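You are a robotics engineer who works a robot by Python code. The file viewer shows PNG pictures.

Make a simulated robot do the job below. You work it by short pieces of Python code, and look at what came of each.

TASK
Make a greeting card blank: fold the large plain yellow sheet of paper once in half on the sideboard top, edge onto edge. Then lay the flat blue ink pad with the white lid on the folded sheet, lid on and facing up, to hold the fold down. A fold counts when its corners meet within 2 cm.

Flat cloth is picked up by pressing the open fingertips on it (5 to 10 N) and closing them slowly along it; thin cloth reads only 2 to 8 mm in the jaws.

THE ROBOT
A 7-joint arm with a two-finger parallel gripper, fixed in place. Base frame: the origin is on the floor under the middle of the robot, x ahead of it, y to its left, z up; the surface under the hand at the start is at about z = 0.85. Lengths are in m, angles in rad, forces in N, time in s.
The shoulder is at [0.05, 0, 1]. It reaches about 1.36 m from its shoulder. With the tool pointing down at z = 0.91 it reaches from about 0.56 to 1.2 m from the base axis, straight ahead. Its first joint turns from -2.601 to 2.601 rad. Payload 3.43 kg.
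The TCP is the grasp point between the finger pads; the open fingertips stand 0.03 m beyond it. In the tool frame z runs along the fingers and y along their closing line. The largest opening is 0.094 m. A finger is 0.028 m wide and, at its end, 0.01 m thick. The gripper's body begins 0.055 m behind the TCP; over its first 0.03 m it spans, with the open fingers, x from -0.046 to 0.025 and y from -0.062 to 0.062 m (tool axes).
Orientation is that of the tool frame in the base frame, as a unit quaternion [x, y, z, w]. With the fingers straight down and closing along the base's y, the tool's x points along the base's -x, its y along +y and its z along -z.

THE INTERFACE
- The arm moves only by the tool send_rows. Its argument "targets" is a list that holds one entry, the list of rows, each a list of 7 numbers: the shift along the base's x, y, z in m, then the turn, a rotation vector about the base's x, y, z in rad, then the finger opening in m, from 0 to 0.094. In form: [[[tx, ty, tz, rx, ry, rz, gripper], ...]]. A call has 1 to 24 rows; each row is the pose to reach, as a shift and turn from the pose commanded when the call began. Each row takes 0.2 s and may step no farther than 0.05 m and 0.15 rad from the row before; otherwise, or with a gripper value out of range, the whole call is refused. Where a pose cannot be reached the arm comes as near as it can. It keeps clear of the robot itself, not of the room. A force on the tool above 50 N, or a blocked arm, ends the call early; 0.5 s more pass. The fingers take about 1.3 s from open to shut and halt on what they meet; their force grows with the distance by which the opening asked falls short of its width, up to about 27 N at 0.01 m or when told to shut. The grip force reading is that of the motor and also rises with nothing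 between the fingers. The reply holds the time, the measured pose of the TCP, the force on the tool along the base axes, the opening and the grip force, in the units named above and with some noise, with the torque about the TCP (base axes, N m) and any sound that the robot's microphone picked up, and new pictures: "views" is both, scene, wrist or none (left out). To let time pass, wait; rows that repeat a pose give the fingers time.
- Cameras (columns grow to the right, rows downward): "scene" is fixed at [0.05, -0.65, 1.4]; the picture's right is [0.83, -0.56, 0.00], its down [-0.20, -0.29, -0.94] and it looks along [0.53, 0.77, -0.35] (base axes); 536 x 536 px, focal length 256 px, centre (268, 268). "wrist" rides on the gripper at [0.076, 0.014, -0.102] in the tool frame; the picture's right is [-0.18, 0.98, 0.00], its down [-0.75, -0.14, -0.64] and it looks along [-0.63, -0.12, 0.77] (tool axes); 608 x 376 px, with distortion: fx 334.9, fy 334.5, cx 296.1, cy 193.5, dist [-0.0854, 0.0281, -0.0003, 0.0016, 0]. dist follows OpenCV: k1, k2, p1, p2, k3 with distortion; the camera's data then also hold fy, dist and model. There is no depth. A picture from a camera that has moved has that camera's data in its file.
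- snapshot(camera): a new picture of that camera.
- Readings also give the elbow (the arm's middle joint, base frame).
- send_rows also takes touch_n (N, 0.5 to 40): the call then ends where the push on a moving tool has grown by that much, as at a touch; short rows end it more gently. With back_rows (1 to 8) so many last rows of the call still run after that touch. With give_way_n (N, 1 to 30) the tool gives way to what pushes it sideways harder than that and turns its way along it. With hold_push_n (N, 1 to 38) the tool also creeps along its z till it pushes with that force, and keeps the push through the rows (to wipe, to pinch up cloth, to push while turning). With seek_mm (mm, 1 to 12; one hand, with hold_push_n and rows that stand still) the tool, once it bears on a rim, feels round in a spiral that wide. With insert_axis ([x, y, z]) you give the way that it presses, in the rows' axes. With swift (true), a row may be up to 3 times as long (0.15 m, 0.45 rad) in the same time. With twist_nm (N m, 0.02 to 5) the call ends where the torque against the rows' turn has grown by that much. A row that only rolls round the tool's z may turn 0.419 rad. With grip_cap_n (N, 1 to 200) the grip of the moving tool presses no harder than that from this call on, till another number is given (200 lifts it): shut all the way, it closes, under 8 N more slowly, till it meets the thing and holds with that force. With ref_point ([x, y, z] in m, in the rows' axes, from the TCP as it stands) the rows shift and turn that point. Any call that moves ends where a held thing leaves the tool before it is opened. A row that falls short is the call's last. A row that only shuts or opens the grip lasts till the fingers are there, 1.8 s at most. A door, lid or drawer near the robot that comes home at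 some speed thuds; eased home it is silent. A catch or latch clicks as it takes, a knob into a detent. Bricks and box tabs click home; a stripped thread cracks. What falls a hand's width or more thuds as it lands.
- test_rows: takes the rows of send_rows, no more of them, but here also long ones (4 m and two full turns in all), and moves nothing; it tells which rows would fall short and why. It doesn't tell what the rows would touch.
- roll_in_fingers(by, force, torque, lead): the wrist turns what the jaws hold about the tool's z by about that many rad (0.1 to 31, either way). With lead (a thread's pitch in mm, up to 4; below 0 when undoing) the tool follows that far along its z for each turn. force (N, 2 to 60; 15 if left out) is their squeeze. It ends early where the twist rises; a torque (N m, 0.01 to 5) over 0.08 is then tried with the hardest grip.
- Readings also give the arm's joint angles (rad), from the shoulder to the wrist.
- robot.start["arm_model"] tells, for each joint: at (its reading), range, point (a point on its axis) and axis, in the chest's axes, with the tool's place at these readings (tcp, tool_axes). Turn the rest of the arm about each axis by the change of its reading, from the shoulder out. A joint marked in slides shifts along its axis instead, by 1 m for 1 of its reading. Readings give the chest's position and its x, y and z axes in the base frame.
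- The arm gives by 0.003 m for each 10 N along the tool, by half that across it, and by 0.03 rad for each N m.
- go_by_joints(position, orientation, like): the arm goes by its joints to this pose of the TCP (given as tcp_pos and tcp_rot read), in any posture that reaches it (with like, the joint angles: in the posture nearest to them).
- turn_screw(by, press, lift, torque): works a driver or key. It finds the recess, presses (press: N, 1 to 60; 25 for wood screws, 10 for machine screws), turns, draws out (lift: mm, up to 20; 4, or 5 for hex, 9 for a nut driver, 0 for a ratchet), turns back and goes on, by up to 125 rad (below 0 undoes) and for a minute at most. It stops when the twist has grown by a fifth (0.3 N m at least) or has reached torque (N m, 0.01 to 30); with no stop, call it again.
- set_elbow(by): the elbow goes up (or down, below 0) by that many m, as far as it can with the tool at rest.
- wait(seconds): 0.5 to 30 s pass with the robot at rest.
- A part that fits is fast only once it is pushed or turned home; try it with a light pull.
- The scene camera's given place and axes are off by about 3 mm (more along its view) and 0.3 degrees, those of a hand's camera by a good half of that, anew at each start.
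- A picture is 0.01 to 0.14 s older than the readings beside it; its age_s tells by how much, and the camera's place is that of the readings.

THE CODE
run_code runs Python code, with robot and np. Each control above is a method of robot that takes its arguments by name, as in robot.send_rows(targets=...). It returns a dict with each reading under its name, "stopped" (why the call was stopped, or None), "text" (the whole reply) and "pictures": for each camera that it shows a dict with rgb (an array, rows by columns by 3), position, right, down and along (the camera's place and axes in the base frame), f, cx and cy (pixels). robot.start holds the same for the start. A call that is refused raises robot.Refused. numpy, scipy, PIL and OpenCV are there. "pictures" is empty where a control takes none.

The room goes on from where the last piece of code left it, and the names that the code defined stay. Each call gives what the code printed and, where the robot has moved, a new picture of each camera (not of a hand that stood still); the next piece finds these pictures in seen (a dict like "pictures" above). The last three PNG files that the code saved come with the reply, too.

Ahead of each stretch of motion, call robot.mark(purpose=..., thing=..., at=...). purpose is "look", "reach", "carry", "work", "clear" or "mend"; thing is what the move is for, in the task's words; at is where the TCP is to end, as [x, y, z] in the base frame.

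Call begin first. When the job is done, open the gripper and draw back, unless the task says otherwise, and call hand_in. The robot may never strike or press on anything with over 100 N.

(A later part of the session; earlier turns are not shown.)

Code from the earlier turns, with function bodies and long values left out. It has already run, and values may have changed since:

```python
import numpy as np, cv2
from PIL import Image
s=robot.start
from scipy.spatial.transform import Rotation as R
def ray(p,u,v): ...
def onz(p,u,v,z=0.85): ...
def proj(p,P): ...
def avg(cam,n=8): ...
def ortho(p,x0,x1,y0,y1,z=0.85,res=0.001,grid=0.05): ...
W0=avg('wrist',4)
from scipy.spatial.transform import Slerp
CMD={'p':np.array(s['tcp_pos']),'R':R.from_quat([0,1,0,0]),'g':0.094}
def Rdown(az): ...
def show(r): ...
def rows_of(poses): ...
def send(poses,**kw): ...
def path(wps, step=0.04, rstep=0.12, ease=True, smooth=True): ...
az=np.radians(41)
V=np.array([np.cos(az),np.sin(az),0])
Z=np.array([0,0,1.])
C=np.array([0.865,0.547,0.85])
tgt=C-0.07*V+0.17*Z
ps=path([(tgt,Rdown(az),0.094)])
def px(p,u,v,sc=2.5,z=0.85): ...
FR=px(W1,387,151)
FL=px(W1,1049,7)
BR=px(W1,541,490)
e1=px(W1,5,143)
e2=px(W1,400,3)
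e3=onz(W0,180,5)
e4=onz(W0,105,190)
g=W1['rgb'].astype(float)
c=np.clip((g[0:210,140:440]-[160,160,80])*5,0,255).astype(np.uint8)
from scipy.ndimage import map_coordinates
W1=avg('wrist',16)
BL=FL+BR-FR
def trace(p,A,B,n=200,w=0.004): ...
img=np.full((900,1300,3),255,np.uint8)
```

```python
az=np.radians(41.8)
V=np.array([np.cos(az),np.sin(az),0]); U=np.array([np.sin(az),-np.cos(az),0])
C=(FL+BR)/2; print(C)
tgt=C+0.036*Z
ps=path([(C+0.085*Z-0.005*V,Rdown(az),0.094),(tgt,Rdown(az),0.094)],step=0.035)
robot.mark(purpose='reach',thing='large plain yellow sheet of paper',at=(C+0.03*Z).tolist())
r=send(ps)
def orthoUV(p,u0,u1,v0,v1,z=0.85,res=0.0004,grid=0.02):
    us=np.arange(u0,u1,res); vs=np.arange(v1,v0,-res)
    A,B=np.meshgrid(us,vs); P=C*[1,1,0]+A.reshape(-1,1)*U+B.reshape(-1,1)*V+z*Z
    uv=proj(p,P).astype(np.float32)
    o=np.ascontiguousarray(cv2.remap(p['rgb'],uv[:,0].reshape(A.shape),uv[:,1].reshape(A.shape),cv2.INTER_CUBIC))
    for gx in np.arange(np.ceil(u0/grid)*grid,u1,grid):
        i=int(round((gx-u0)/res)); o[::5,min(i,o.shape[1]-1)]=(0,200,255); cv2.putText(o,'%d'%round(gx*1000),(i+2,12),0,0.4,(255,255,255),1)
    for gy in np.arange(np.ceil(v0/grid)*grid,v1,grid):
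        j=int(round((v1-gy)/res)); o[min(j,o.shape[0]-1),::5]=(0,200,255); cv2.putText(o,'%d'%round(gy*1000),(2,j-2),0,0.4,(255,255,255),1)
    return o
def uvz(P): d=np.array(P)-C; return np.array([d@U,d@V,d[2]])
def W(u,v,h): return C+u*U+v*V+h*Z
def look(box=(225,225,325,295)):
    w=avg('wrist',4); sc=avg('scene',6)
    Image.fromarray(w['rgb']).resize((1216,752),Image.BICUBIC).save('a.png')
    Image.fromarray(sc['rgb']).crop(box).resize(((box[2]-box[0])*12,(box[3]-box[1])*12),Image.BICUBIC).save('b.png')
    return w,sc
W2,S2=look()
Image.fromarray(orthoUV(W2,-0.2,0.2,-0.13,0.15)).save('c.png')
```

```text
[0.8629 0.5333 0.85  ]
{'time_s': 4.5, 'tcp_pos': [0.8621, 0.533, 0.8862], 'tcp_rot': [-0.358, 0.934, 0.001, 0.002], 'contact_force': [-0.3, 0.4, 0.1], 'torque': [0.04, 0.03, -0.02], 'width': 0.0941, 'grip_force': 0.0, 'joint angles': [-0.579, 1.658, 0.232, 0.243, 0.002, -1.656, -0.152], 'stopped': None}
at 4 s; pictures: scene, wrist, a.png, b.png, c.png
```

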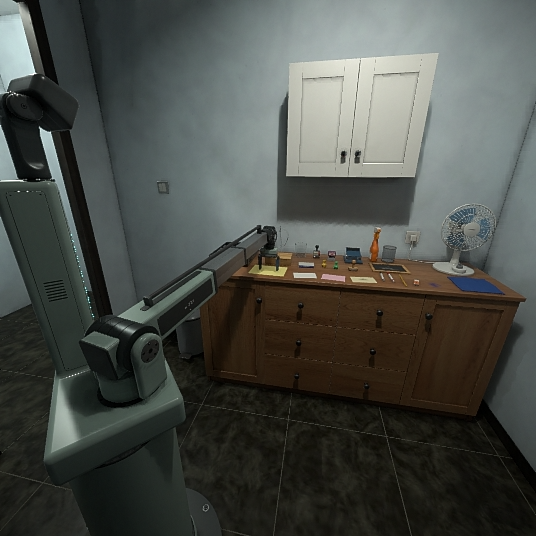

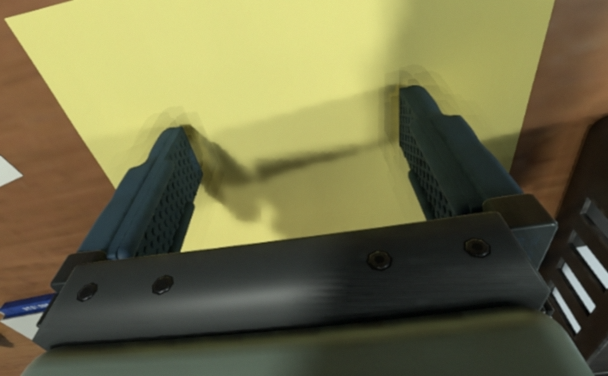

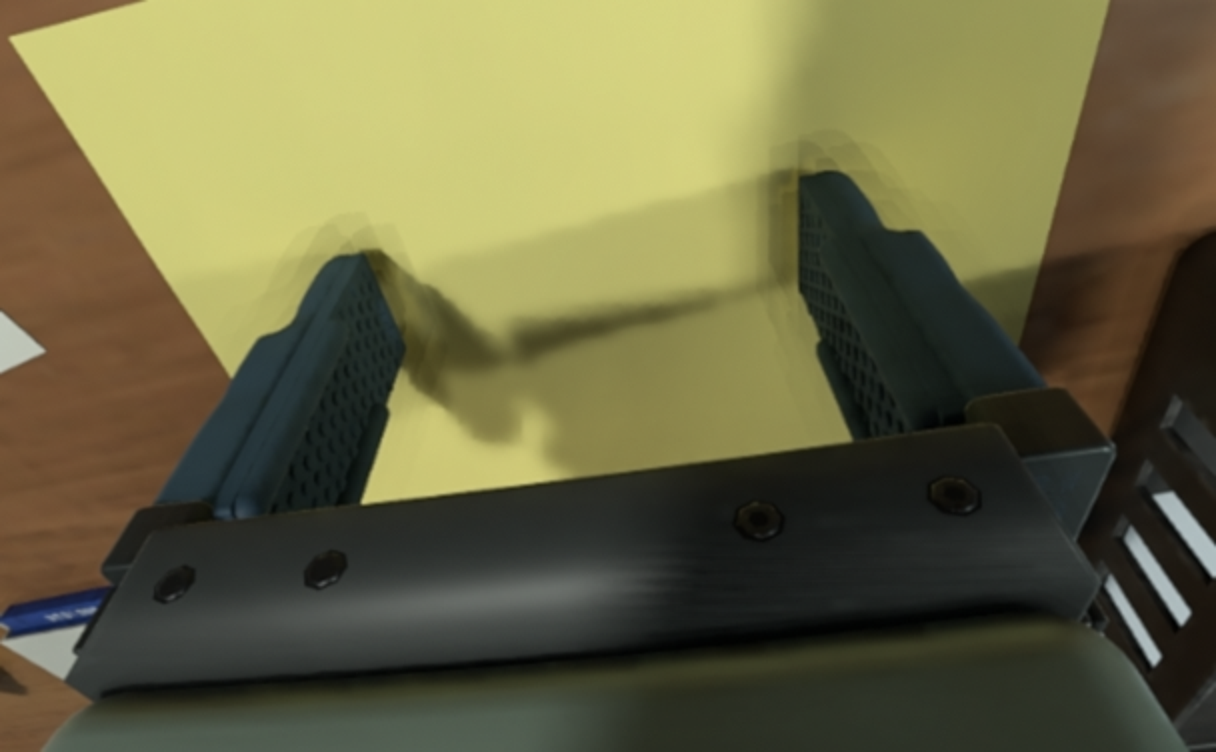

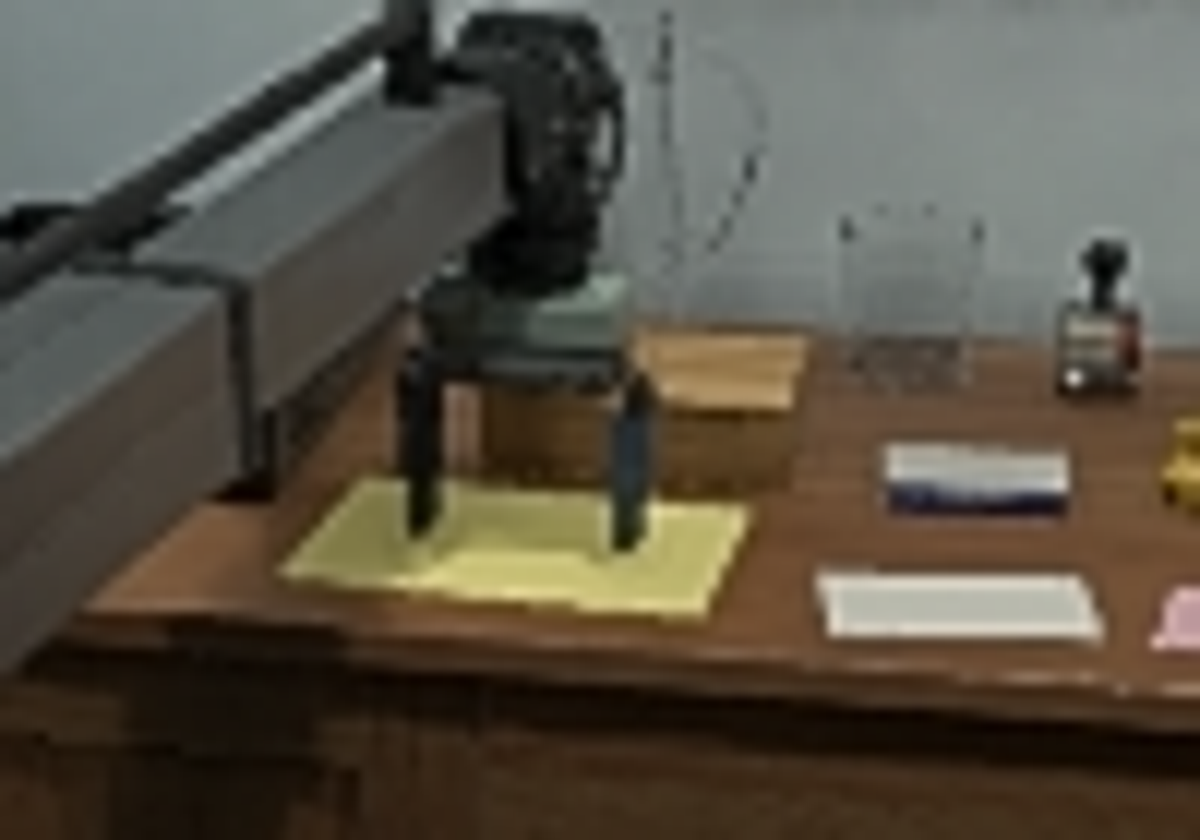

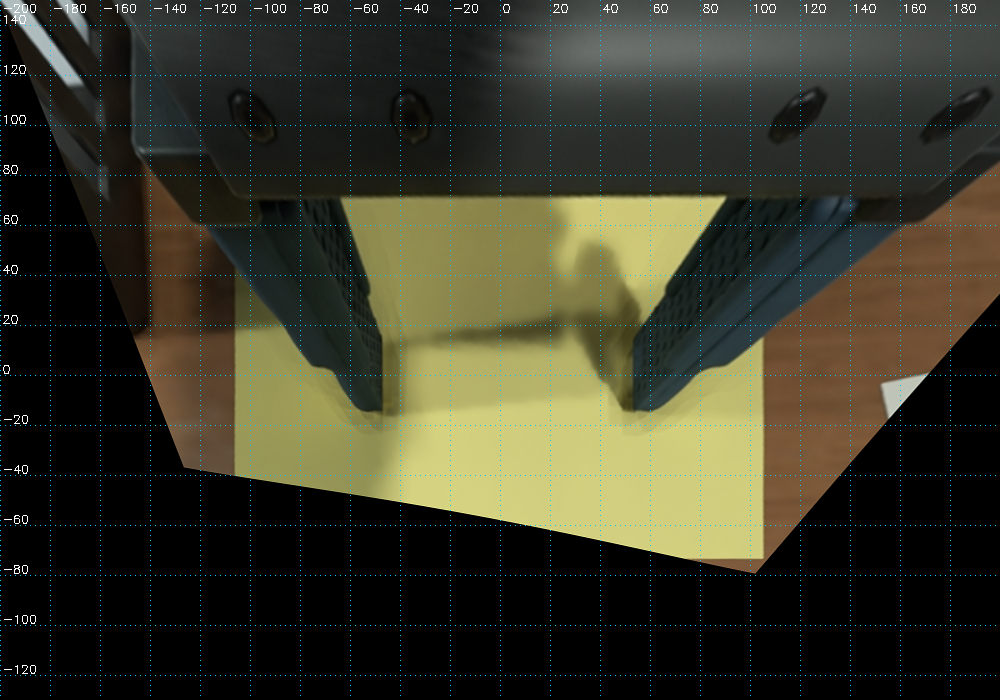

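```python
W2=avg('wrist',10)
o=orthoUV(W2,-0.11,0.11,-0.035,0.04,z=0.8562,res=0.00015,grid=0.01)
Image.fromarray(np.clip(255*(o/255.)**0.6,0,255).astype(np.uint8)).save('a.png')
print(uvz(W2['position']), uvz(r['tcp_pos']))
```

```text
[-0.0133 -0.0783  0.1396] [-0.0004 -0.0008  0.0362]
at 4 s; pictures: a.png
```

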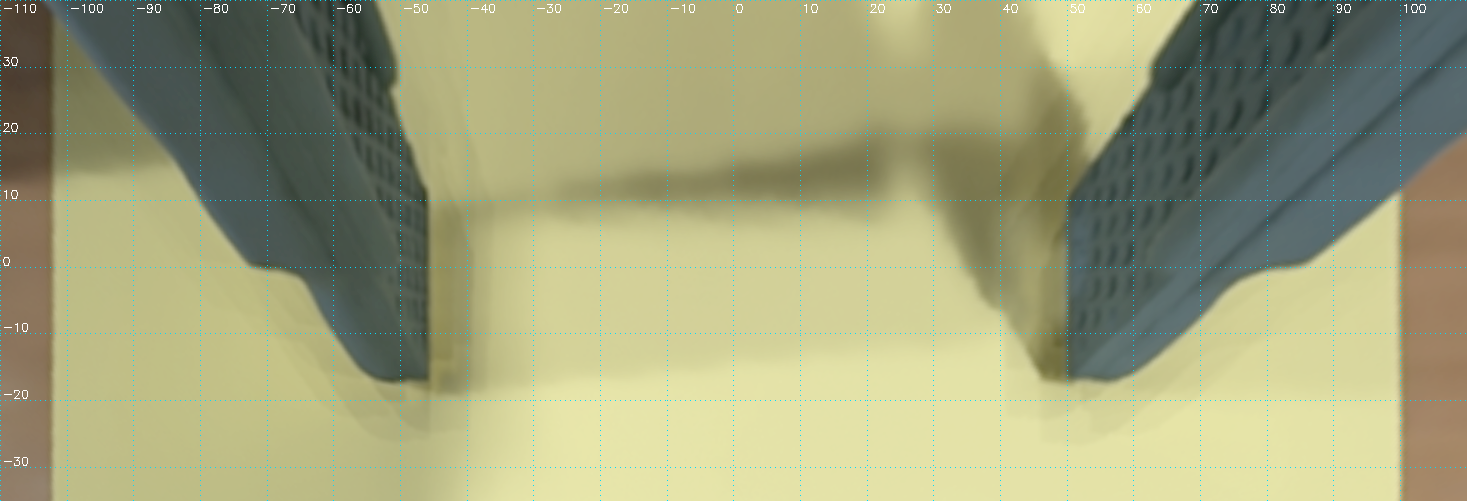

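```python
Rd=Rdown(az)
P0=W(-0.0026,0.003,0.032)
r=send([(P0,Rd,0.094)])
robot.mark(purpose='work',thing='large plain yellow sheet of paper',at=(P0-0.002*Z).tolist())
ps=[(P0,Rd,0.094)]*4+[(P0,Rd,g) for g in np.arange(0.090,0.065,-0.004)]
r=send(ps,hold_push_n=6)
print(r['text'])
W3,S3=look()
Image.fromarray(orthoUV(W3,-0.2,0.2,-0.13,0.15)).save('c.png')
```

```text
{'time_s': 5.1, 'tcp_pos': [0.8635, 0.5352, 0.8833], 'tcp_rot': [-0.358, 0.934, 0.001, 0.002], 'contact_force': [1.3, 0.2, 0.4], 'torque': [0.01, -0.03, 0.01], 'width': 0.0941, 'grip_force': 0.1, 'joint angles': [-0.583, 1.655, 0.232, 0.243, 0.002, -1.653, -0.15], 'stopped': None}
{'time_s': 9.1, 'tcp_pos': [0.8619, 0.5383, 0.8815], 'tcp_rot': [-0.358, 0.934, 0.001, 0.002], 'contact_force': [0.5, -0.3, 6.1], 'torque': [-0.04, 0.0, -0.02], 'width': 0.0652, 'grip_force': 0.5, 'joint angles': [-0.583, 1.653, 0.234, 0.244, 0.0, -1.653, -0.148], 'stopped': None}
time_s: 9.1
tcp_pos: [0.8619, 0.5383, 0.8815]
tcp_rot: [-0.358, 0.934, 0.001, 0.002]
contact_force: [0.5, -0.3, 6.1]
mean force: [0.0, -0.17, 5.69]
torque: [-0.04, 0.0, -0.02]
width: 0.0652
grip_force: 0.5
joint angles: [-0.583, 1.653, 0.234, 0.244, 0.0, -1.653, -0.148]
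elbow: [0.7775, 0.4838, 1.0736]
joints allow a turn about the tool's z of: [3.142, -2.793]
chest position: [-0.0006, 0.0002, 0.9998]
chest axes: [[1.0, 0.0, 0.0002], [0.0, 1.0, 0.0001], [-0.0002, -0.0001, 1.0]]
at 9 s; pictures: scene, wrist, a.png, b.png, c.png
```

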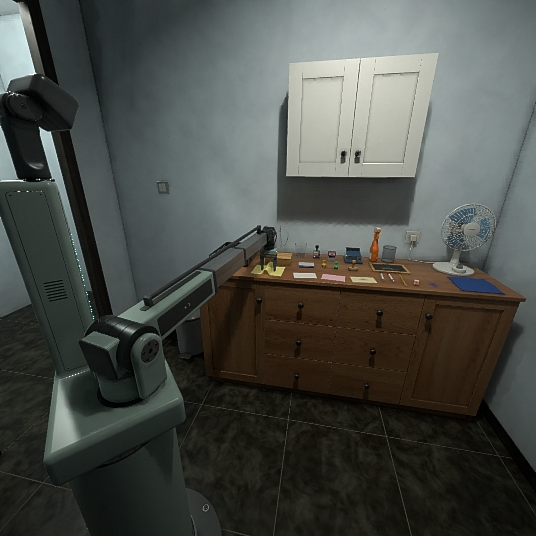

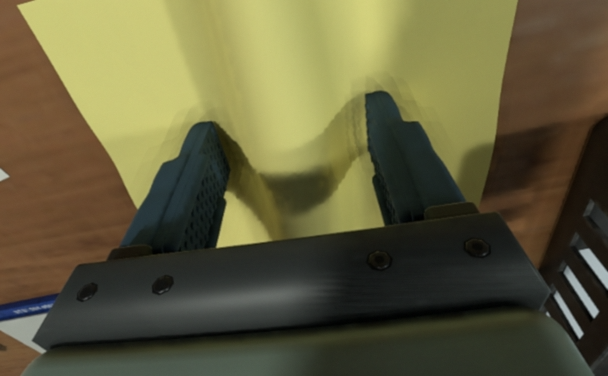

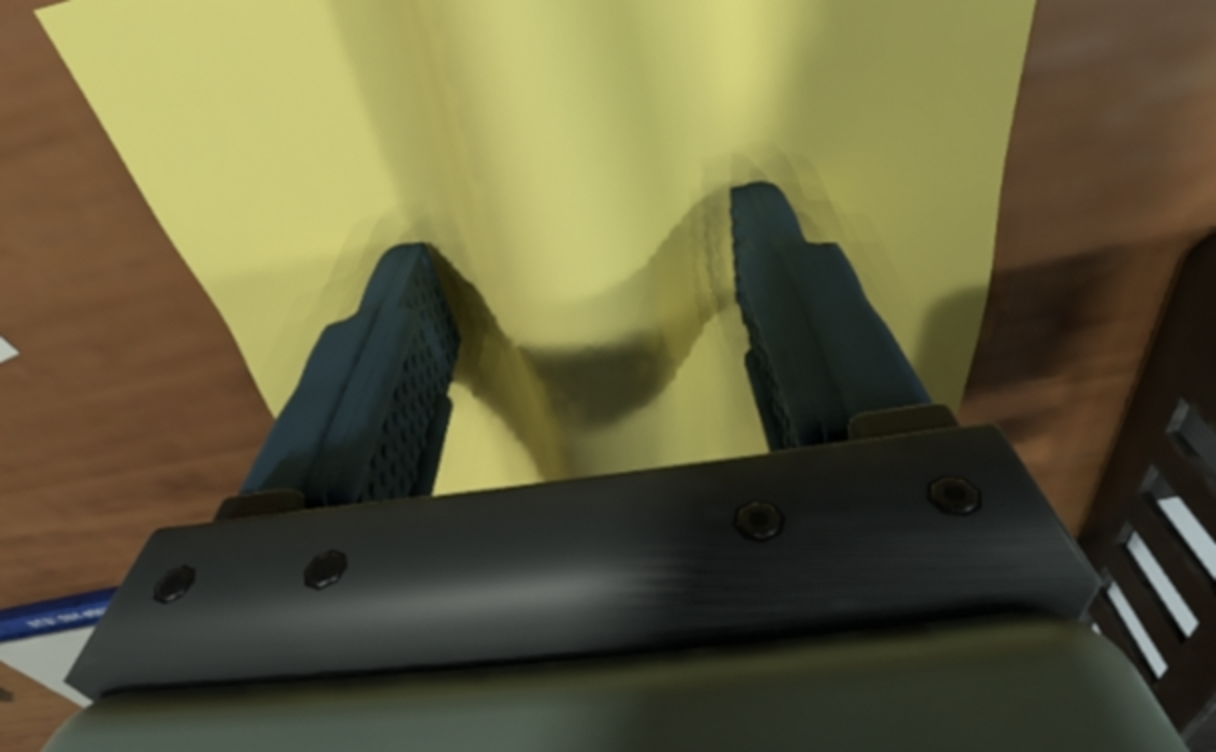

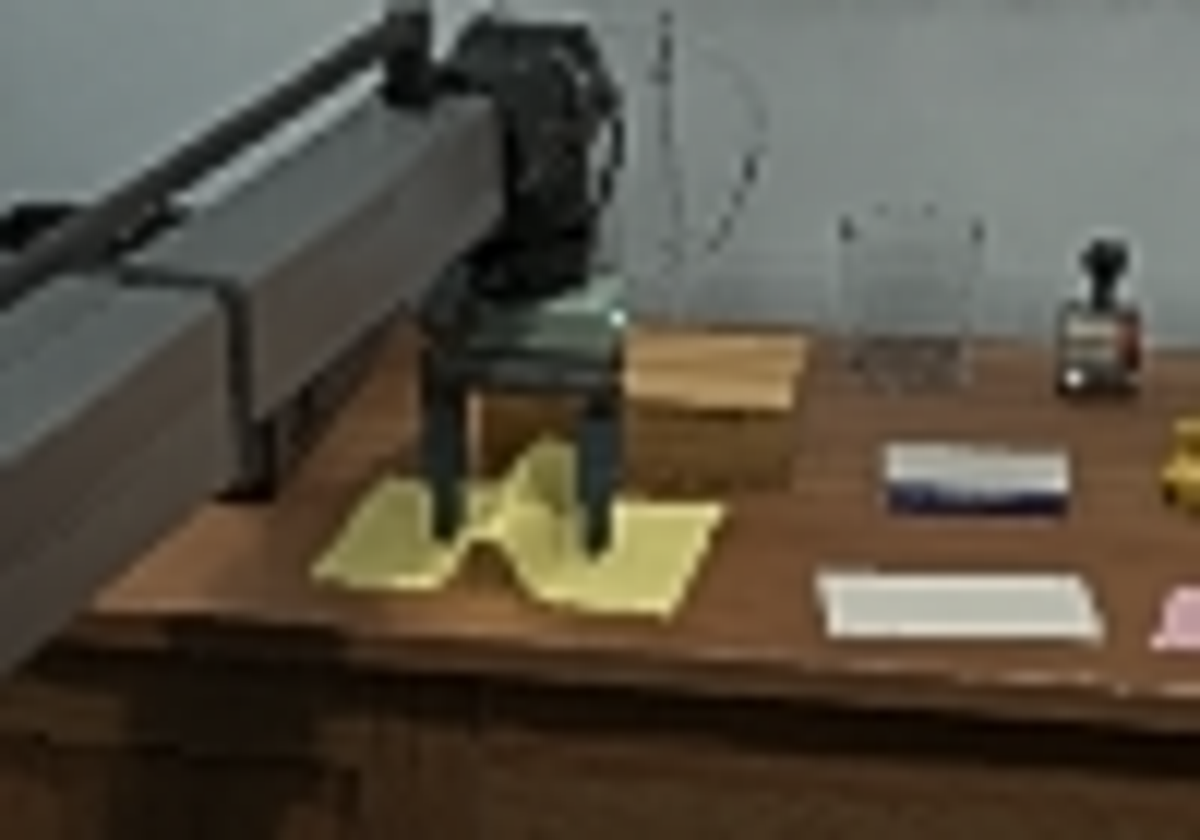

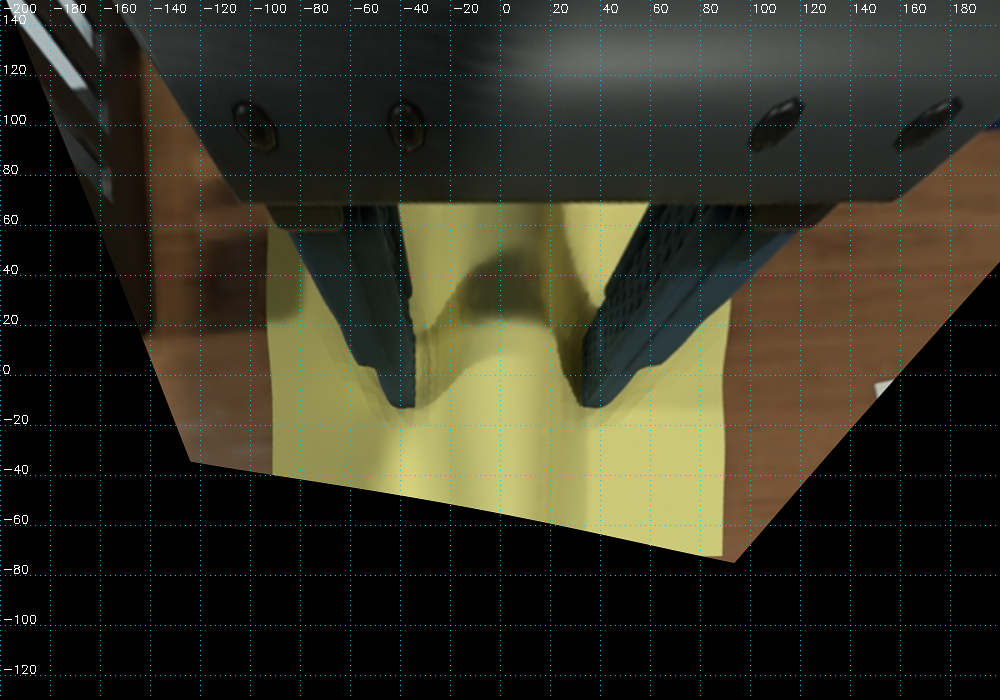

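```python
P1=CMD['p'].copy()
ps=[(P1,Rd,g) for g in np.arange(0.061,0.015,-0.005)]
r=send(ps,hold_push_n=5)
W4,S4=look()
Image.fromarray(orthoUV(W4,-0.2,0.2,-0.13,0.15)).save('c.png')
```

```text
{'time_s': 13.5, 'tcp_pos': [0.8615, 0.5381, 0.8815], 'tcp_rot': [-0.357, 0.934, 0.0, 0.001], 'contact_force': [-0.2, -0.5, 4.3], 'torque': [0.01, -0.01, 0.01], 'width': 0.0161, 'grip_force': 0.5, 'joint angles': [-0.583, 1.653, 0.234, 0.243, 0.0, -1.651, -0.148], 'stopped': None}
at 14 s; pictures: scene, wrist, a.png, b.png, c.png
```

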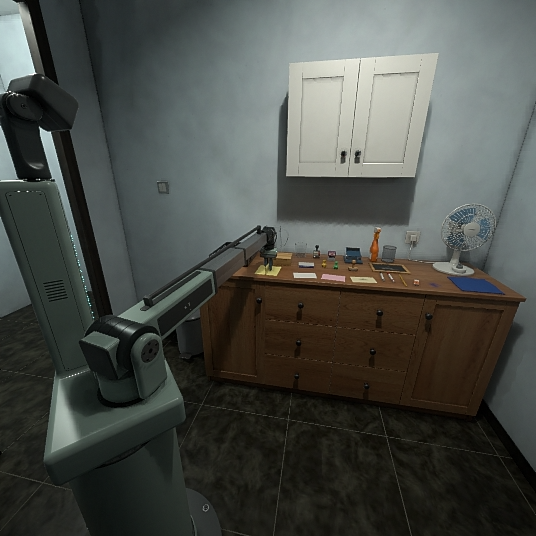

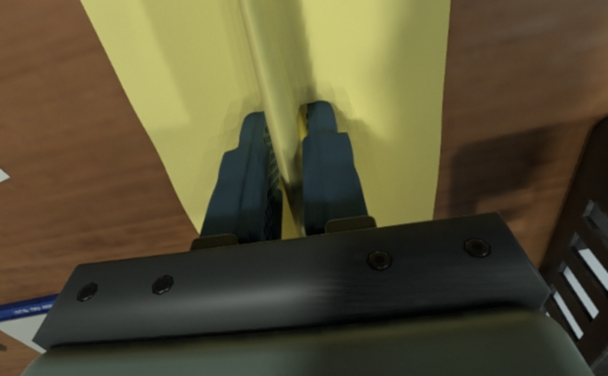

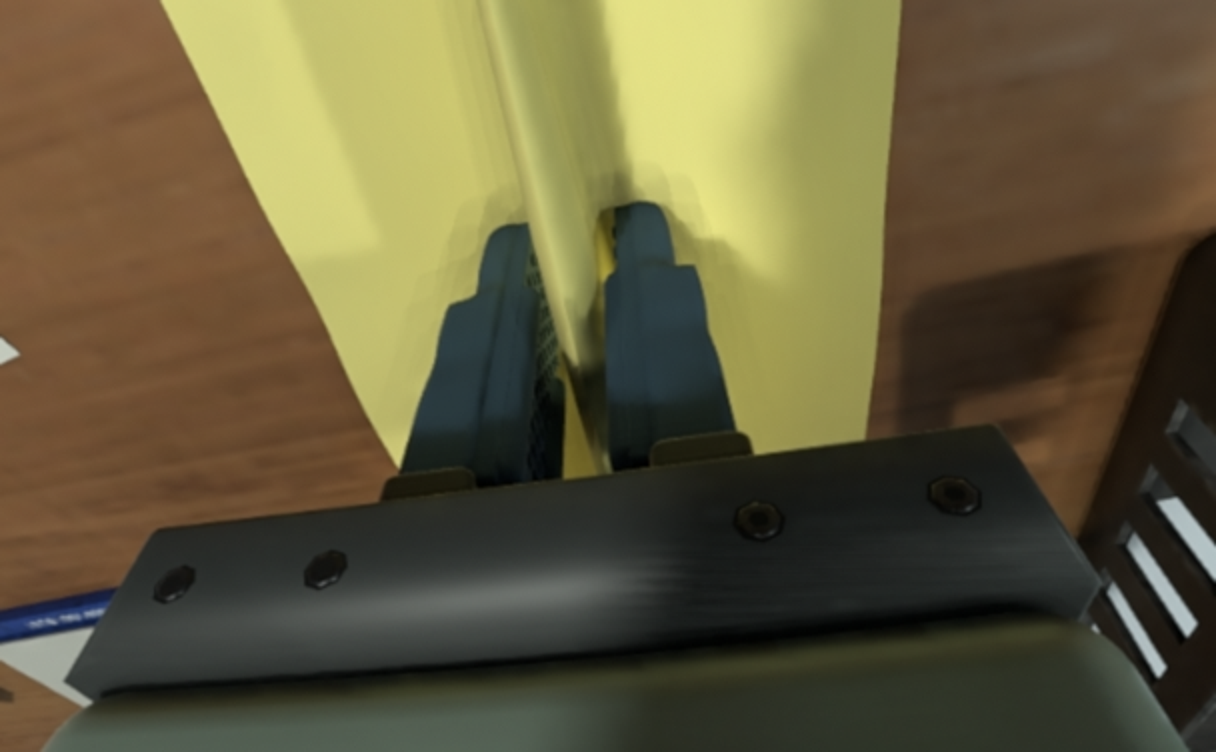

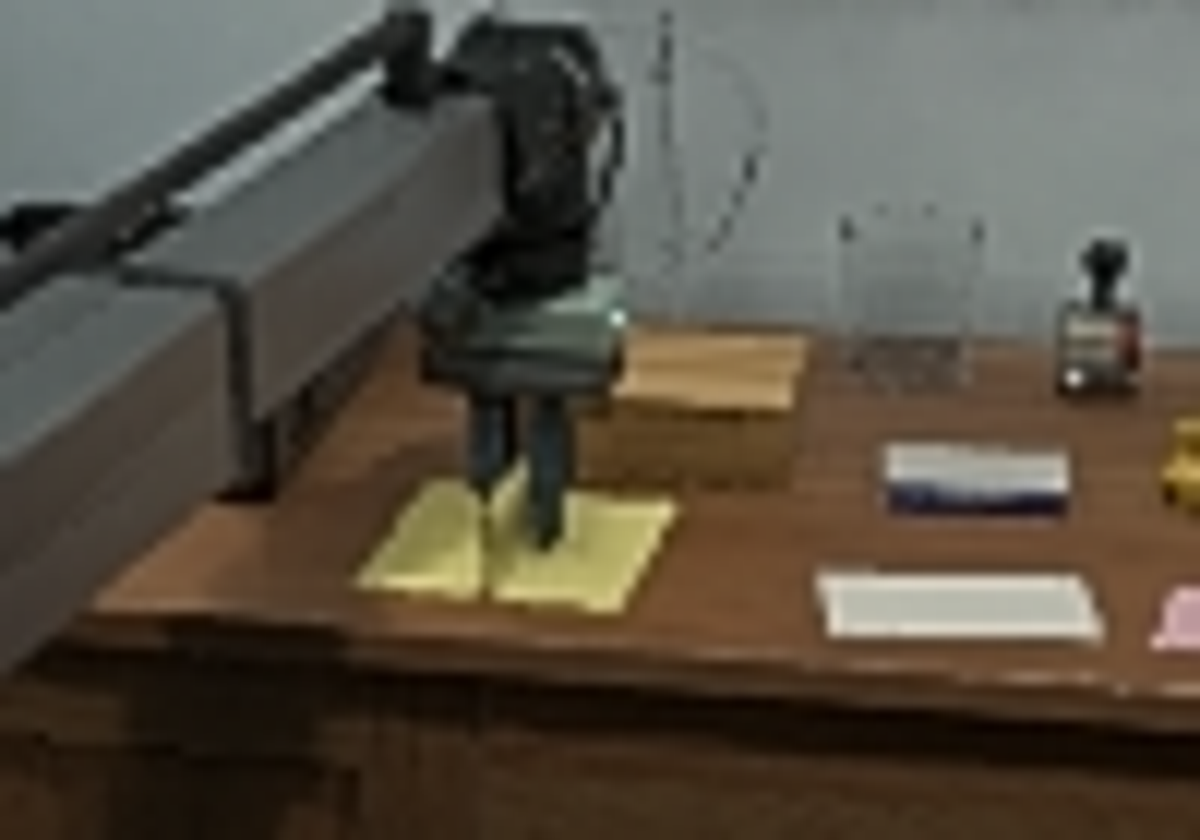

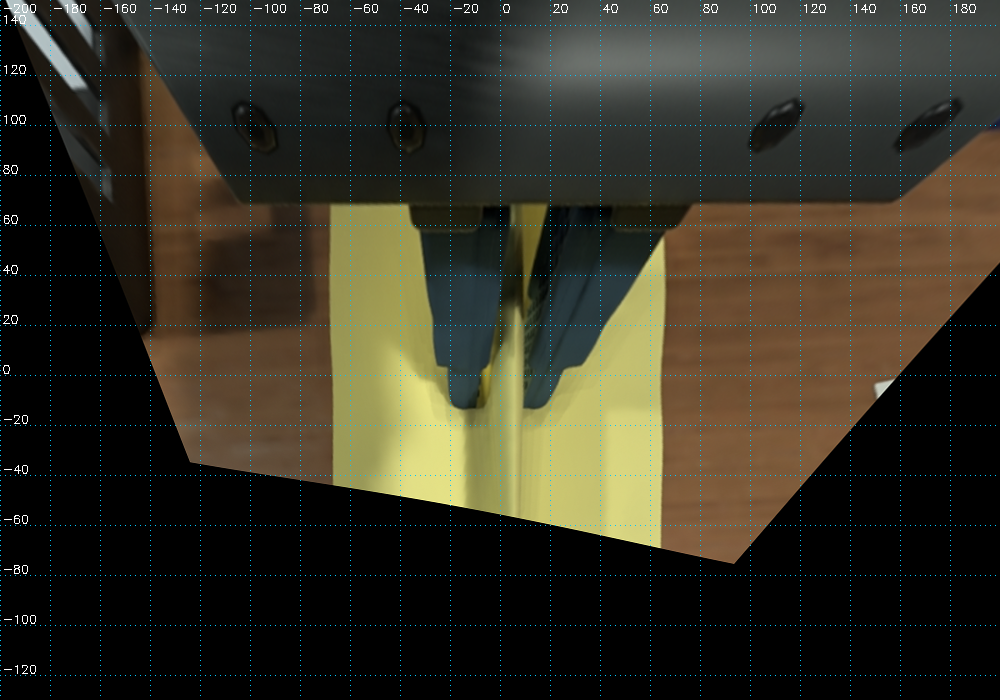

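```python
P1=CMD['p'].copy()
ps=[(P1,Rd,g) for g in (0.011,0.006,0.0)]
r=send(ps,hold_push_n=4)
W5,S5=look()
Image.open('a.png').save('c.png')
if r['grip_force']<3:
    r=robot.wait(seconds=0.5); show(r)
Pg=np.array(r['tcp_pos']); print(uvz(Pg))
ps=[(P1+h*Z,Rd,0.0) for h in (0.004,0.012,0.024,0.038,0.052,0.062,0.068)]
robot.mark(purpose='work',thing='large plain yellow sheet of paper',at=(P1+0.068*Z).tolist())
r=send(ps)
W6,S6=look()
```

```text
{'time_s': 15.1, 'tcp_pos': [0.8616, 0.5382, 0.8815], 'tcp_rot': [-0.357, 0.934, 0.0, 0.001], 'contact_force': [0.1, 0.2, 5.2], 'torque': [0.01, 0.04, 0.02], 'width': 0.0059, 'grip_force': 20.6, 'joint angles': [-0.583, 1.653, 0.234, 0.244, 0.0, -1.651, -0.148], 'stopped': None}
[-0.0046  0.0023  0.0315]
{'time_s': 24.7, 'tcp_pos': [0.8625, 0.5366, 0.948], 'tcp_rot': [-0.357, 0.934, 0.0, 0.001], 'contact_force': [0.7, -0.3, -0.3], 'torque': [-0.03, -0.02, 0.04], 'width': 0.0059, 'grip_force': 21.4, 'joint angles': [-0.583, 1.721, 0.237, 0.248, 0.0, -1.719, -0.15], 'stopped': None}
at 32 s; pictures: scene, wrist, c.png, a.png, b.png
```

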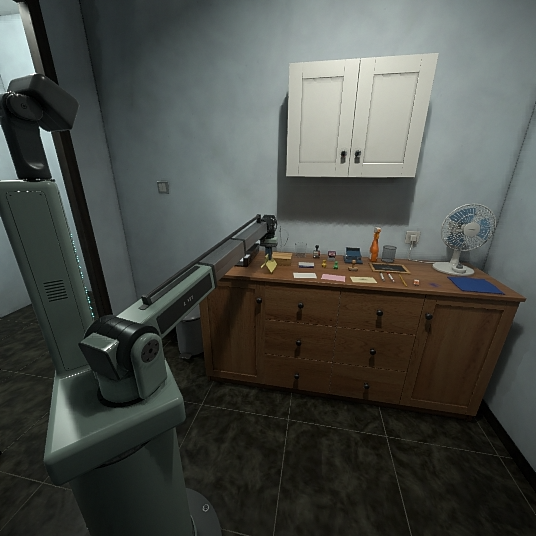

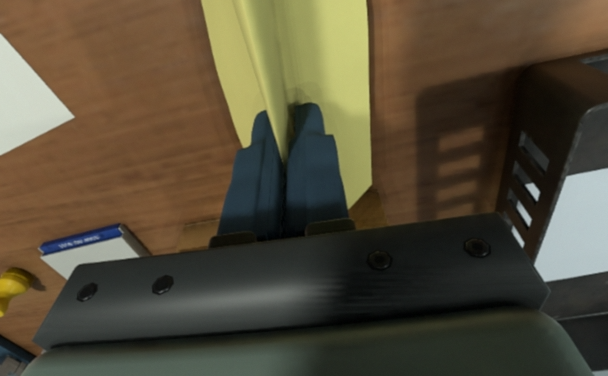

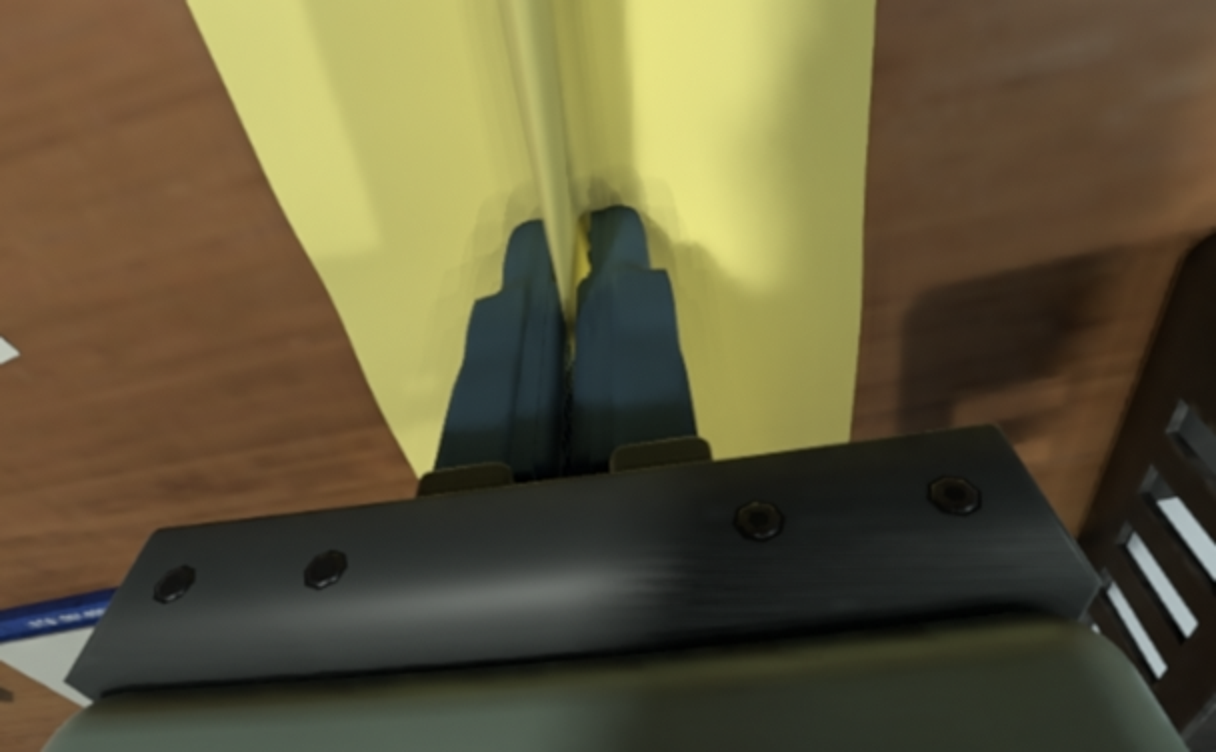

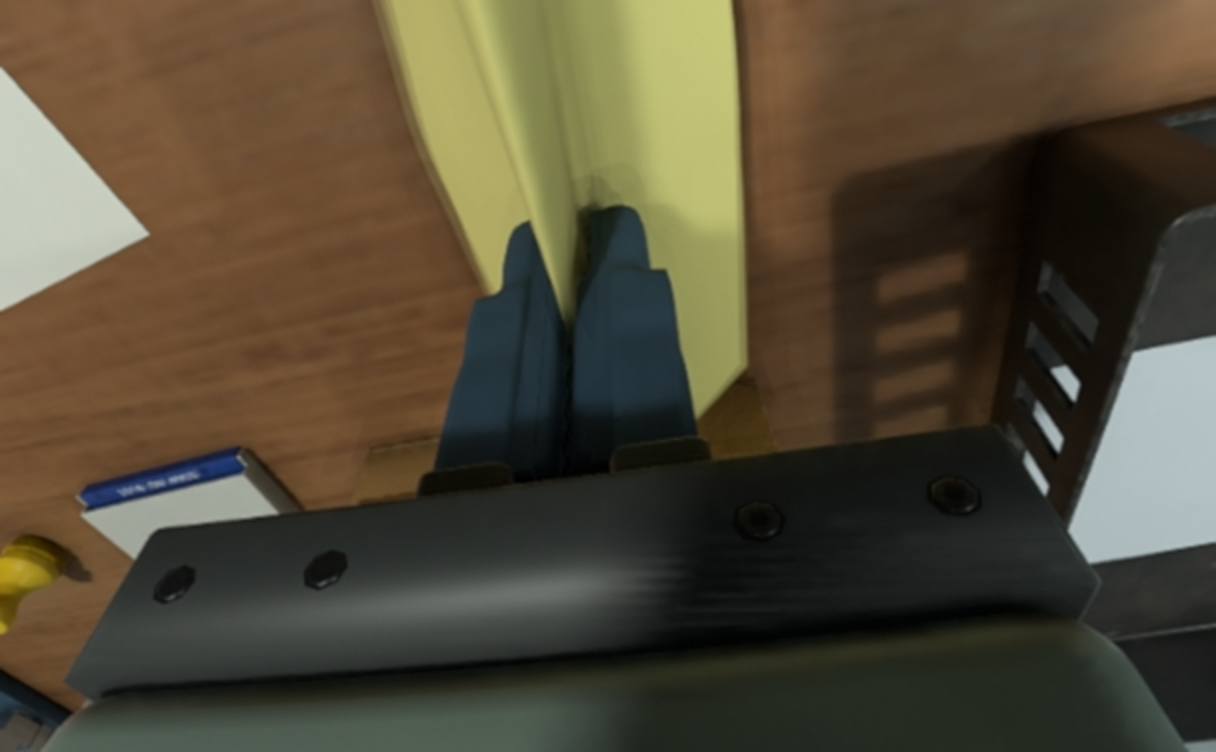

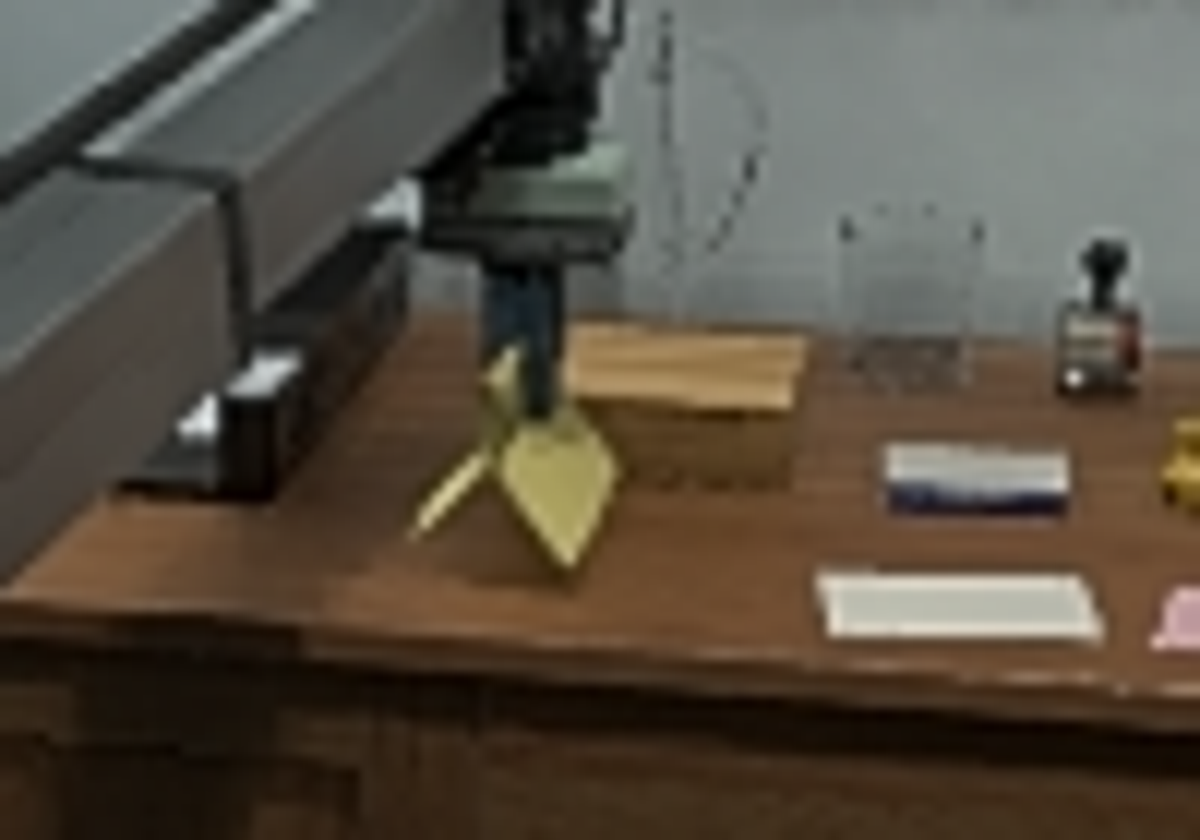

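```python
def look(box=(225,225,325,295),src=None):
    if src is None:
        w=robot.snapshot(camera='wrist')['pictures']['wrist']; sc=robot.snapshot(camera='scene')['pictures']['scene']
    else: w,sc=src['wrist'],src['scene']
    Image.fromarray(w['rgb']).resize((1216,752),Image.BICUBIC).save('a.png')
    Image.fromarray(sc['rgb']).crop(box).resize(((box[2]-box[0])*12,(box[3]-box[1])*12),Image.BICUBIC).save('b.png')
    return w,sc
W7,S7=look(src=seen)
def onv(p,u,v,vv):
    d=ray(p,u,v); o=np.array(p['position']); return uvz(o+d*((C+vv*V-o)@V)/(d@V))
for n,(a,b) in dict(L=(410,540),Rr=(570,572),neck=(495,455),apex=(485,378),tip=(537,420)).items():
    print(n,onv(S6,225+a/12-.5,225+b/12-.5,-0.072 if n!='tip' else -0.012))
print('BRcorner',onv(S6,225+620/12-.5,225+470/12-.5,0.076))
print('wrist BL corner',onv(W7,748/2-.5,368/2-.5,0.076))
Image.fromarray(orthoUV(W7,-0.2,0.3,-0.13,0.25,res=0.0005)).save('c.png')
```

```text
L [-0.0437 -0.072   0.0278]
Rr [ 0.035  -0.072   0.0188]
neck [-0.0015 -0.072   0.0744]
apex [-0.0062 -0.072   0.112 ]
tip [ 0.0042 -0.012   0.0726]
BRcorner [0.0271 0.076  0.0185]
wrist BL corner [-0.0432  0.076   0.0184]
at 32 s; pictures: a.png, b.png, c.png
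```

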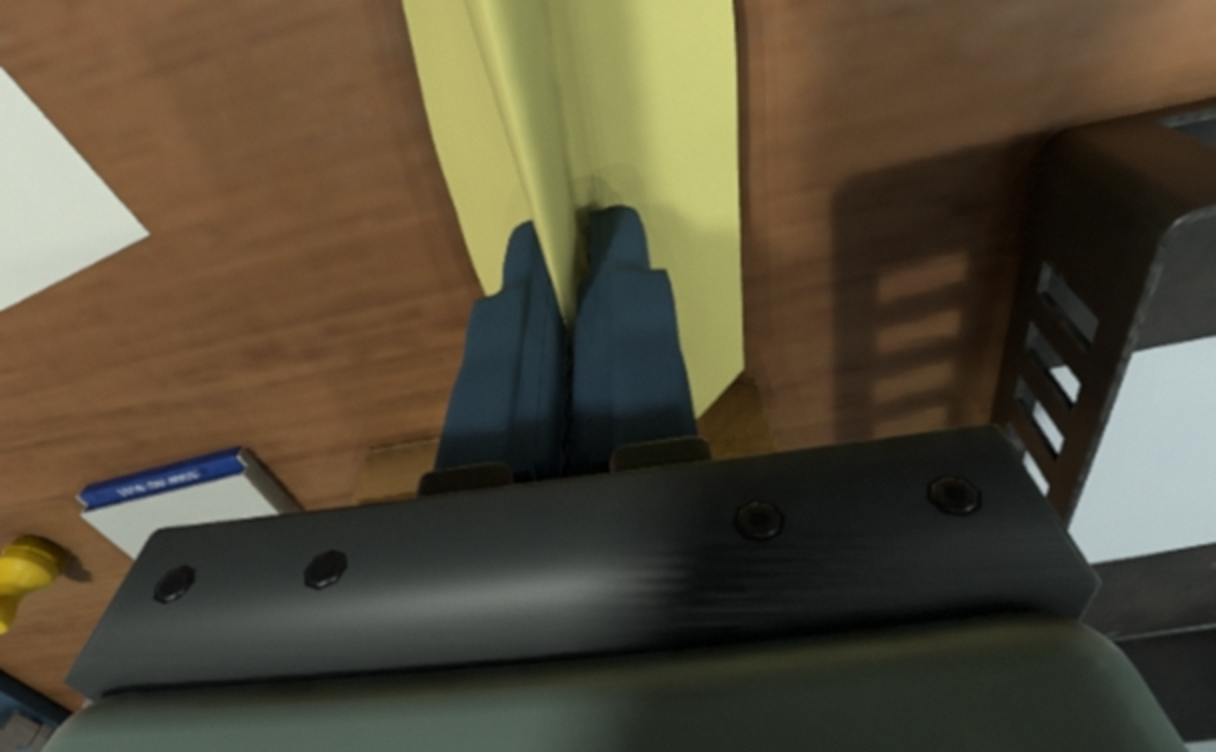

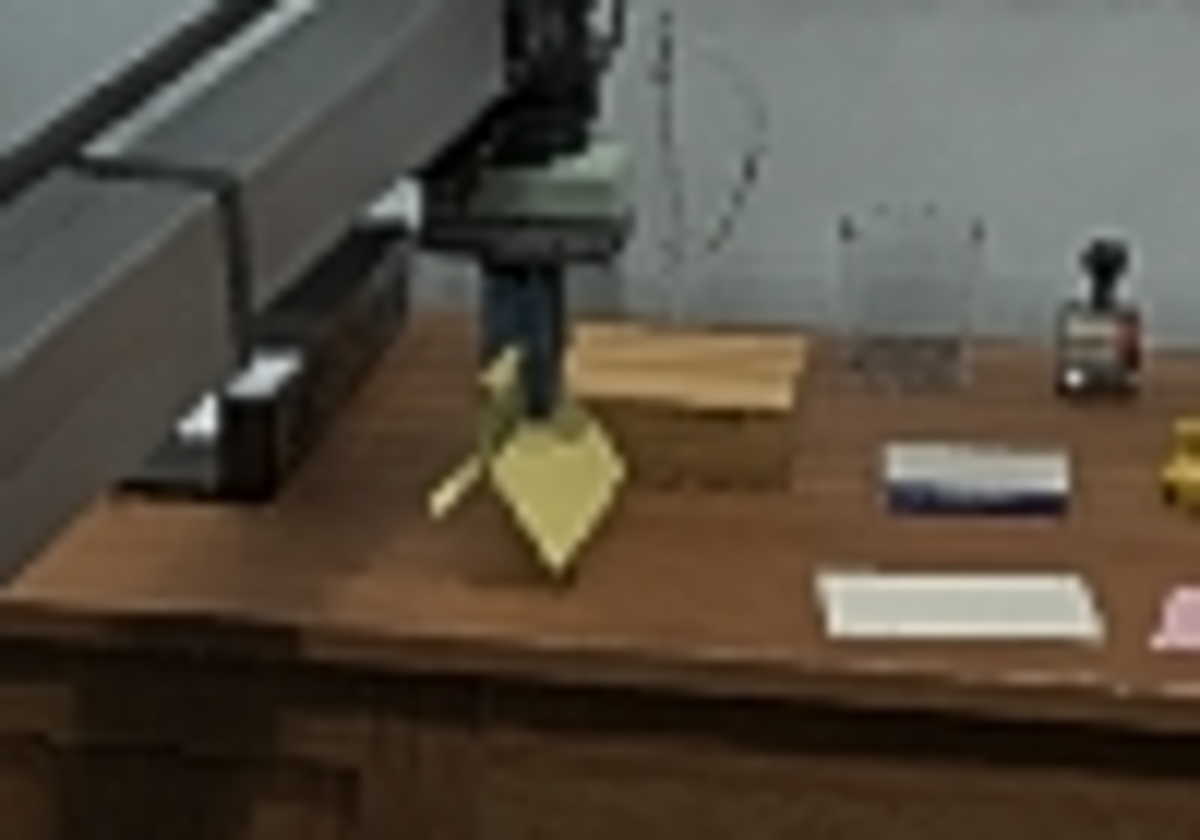

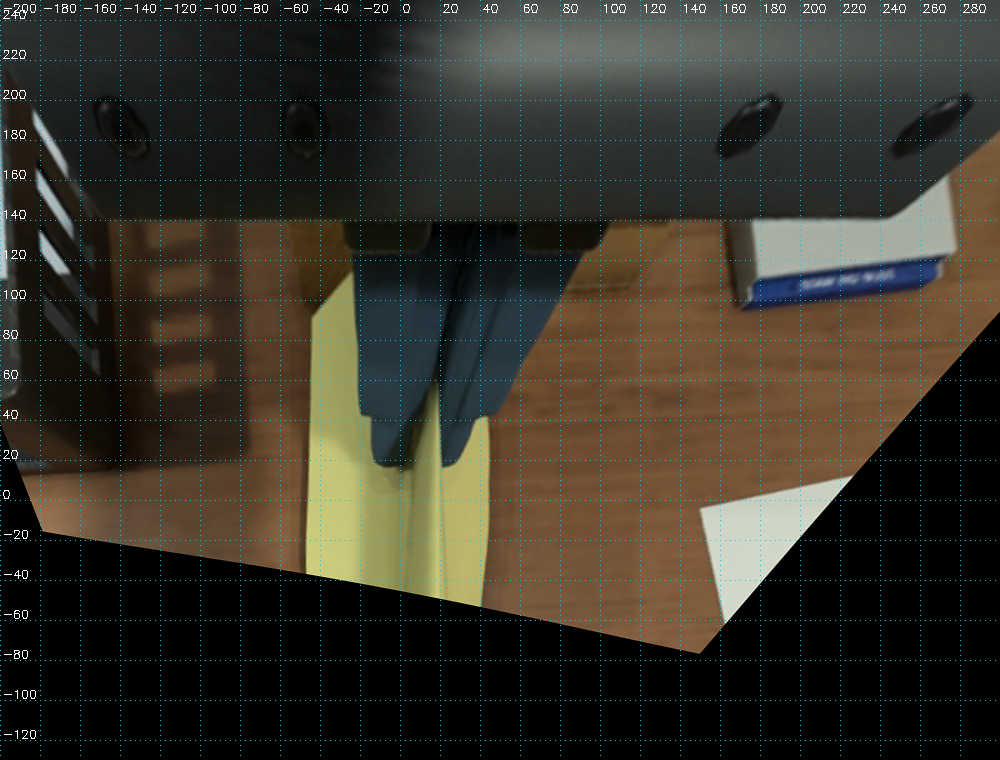

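```python
v0=uvz(CMD['p'])[1]; print(uvz(CMD['p']))
def tipPose(u,h,tau_deg,g=0.0,v=None):
    # tau>0: fingers point to the right (+U), body to the left
    t=np.radians(tau_deg); Rr=R.from_rotvec(-t*V)*Rd
    return (W(u,v0 if v is None else v,h)-0.03*Rr.apply([0,0,1]),Rr,g)
u_s,h_s=uvz(CMD['p'])[0],uvz(CMD['p'])[2]-0.03
ps=[]
for a in np.linspace(0,1,12)[1:]:
    e=a*a*(3-2*a)
    ps.append(tipPose(u_s+(0.065-u_s)*e,h_s+0.006*np.sin(np.pi*e)+(0.064-h_s)*e,58*e))
print(robot.test_rows(targets=[rows_of(ps)])['text'])
robot.mark(purpose='work',thing='large plain yellow sheet of paper',at=ps[-1][0].tolist())
r=send(ps,views='both')
W8,S8=look(src=r['pictures'])
```

```text
[-0.0026  0.003   0.1   ]
every row is in reach
{'time_s': 40.0, 'tcp_pos': [0.8904, 0.5053, 0.927], 'tcp_rot': [-0.313, 0.817, -0.453, 0.175], 'contact_force': [0.1, -0.5, -0.4], 'torque': [0.0, -0.04, -0.01], 'width': 0.0059, 'grip_force': 20.5, 'joint angles': [-0.716, 1.606, 0.227, 0.236, -1.011, -1.574, -0.038], 'stopped': None}
at 41 s; pictures: scene, wrist, a.png, b.png
```

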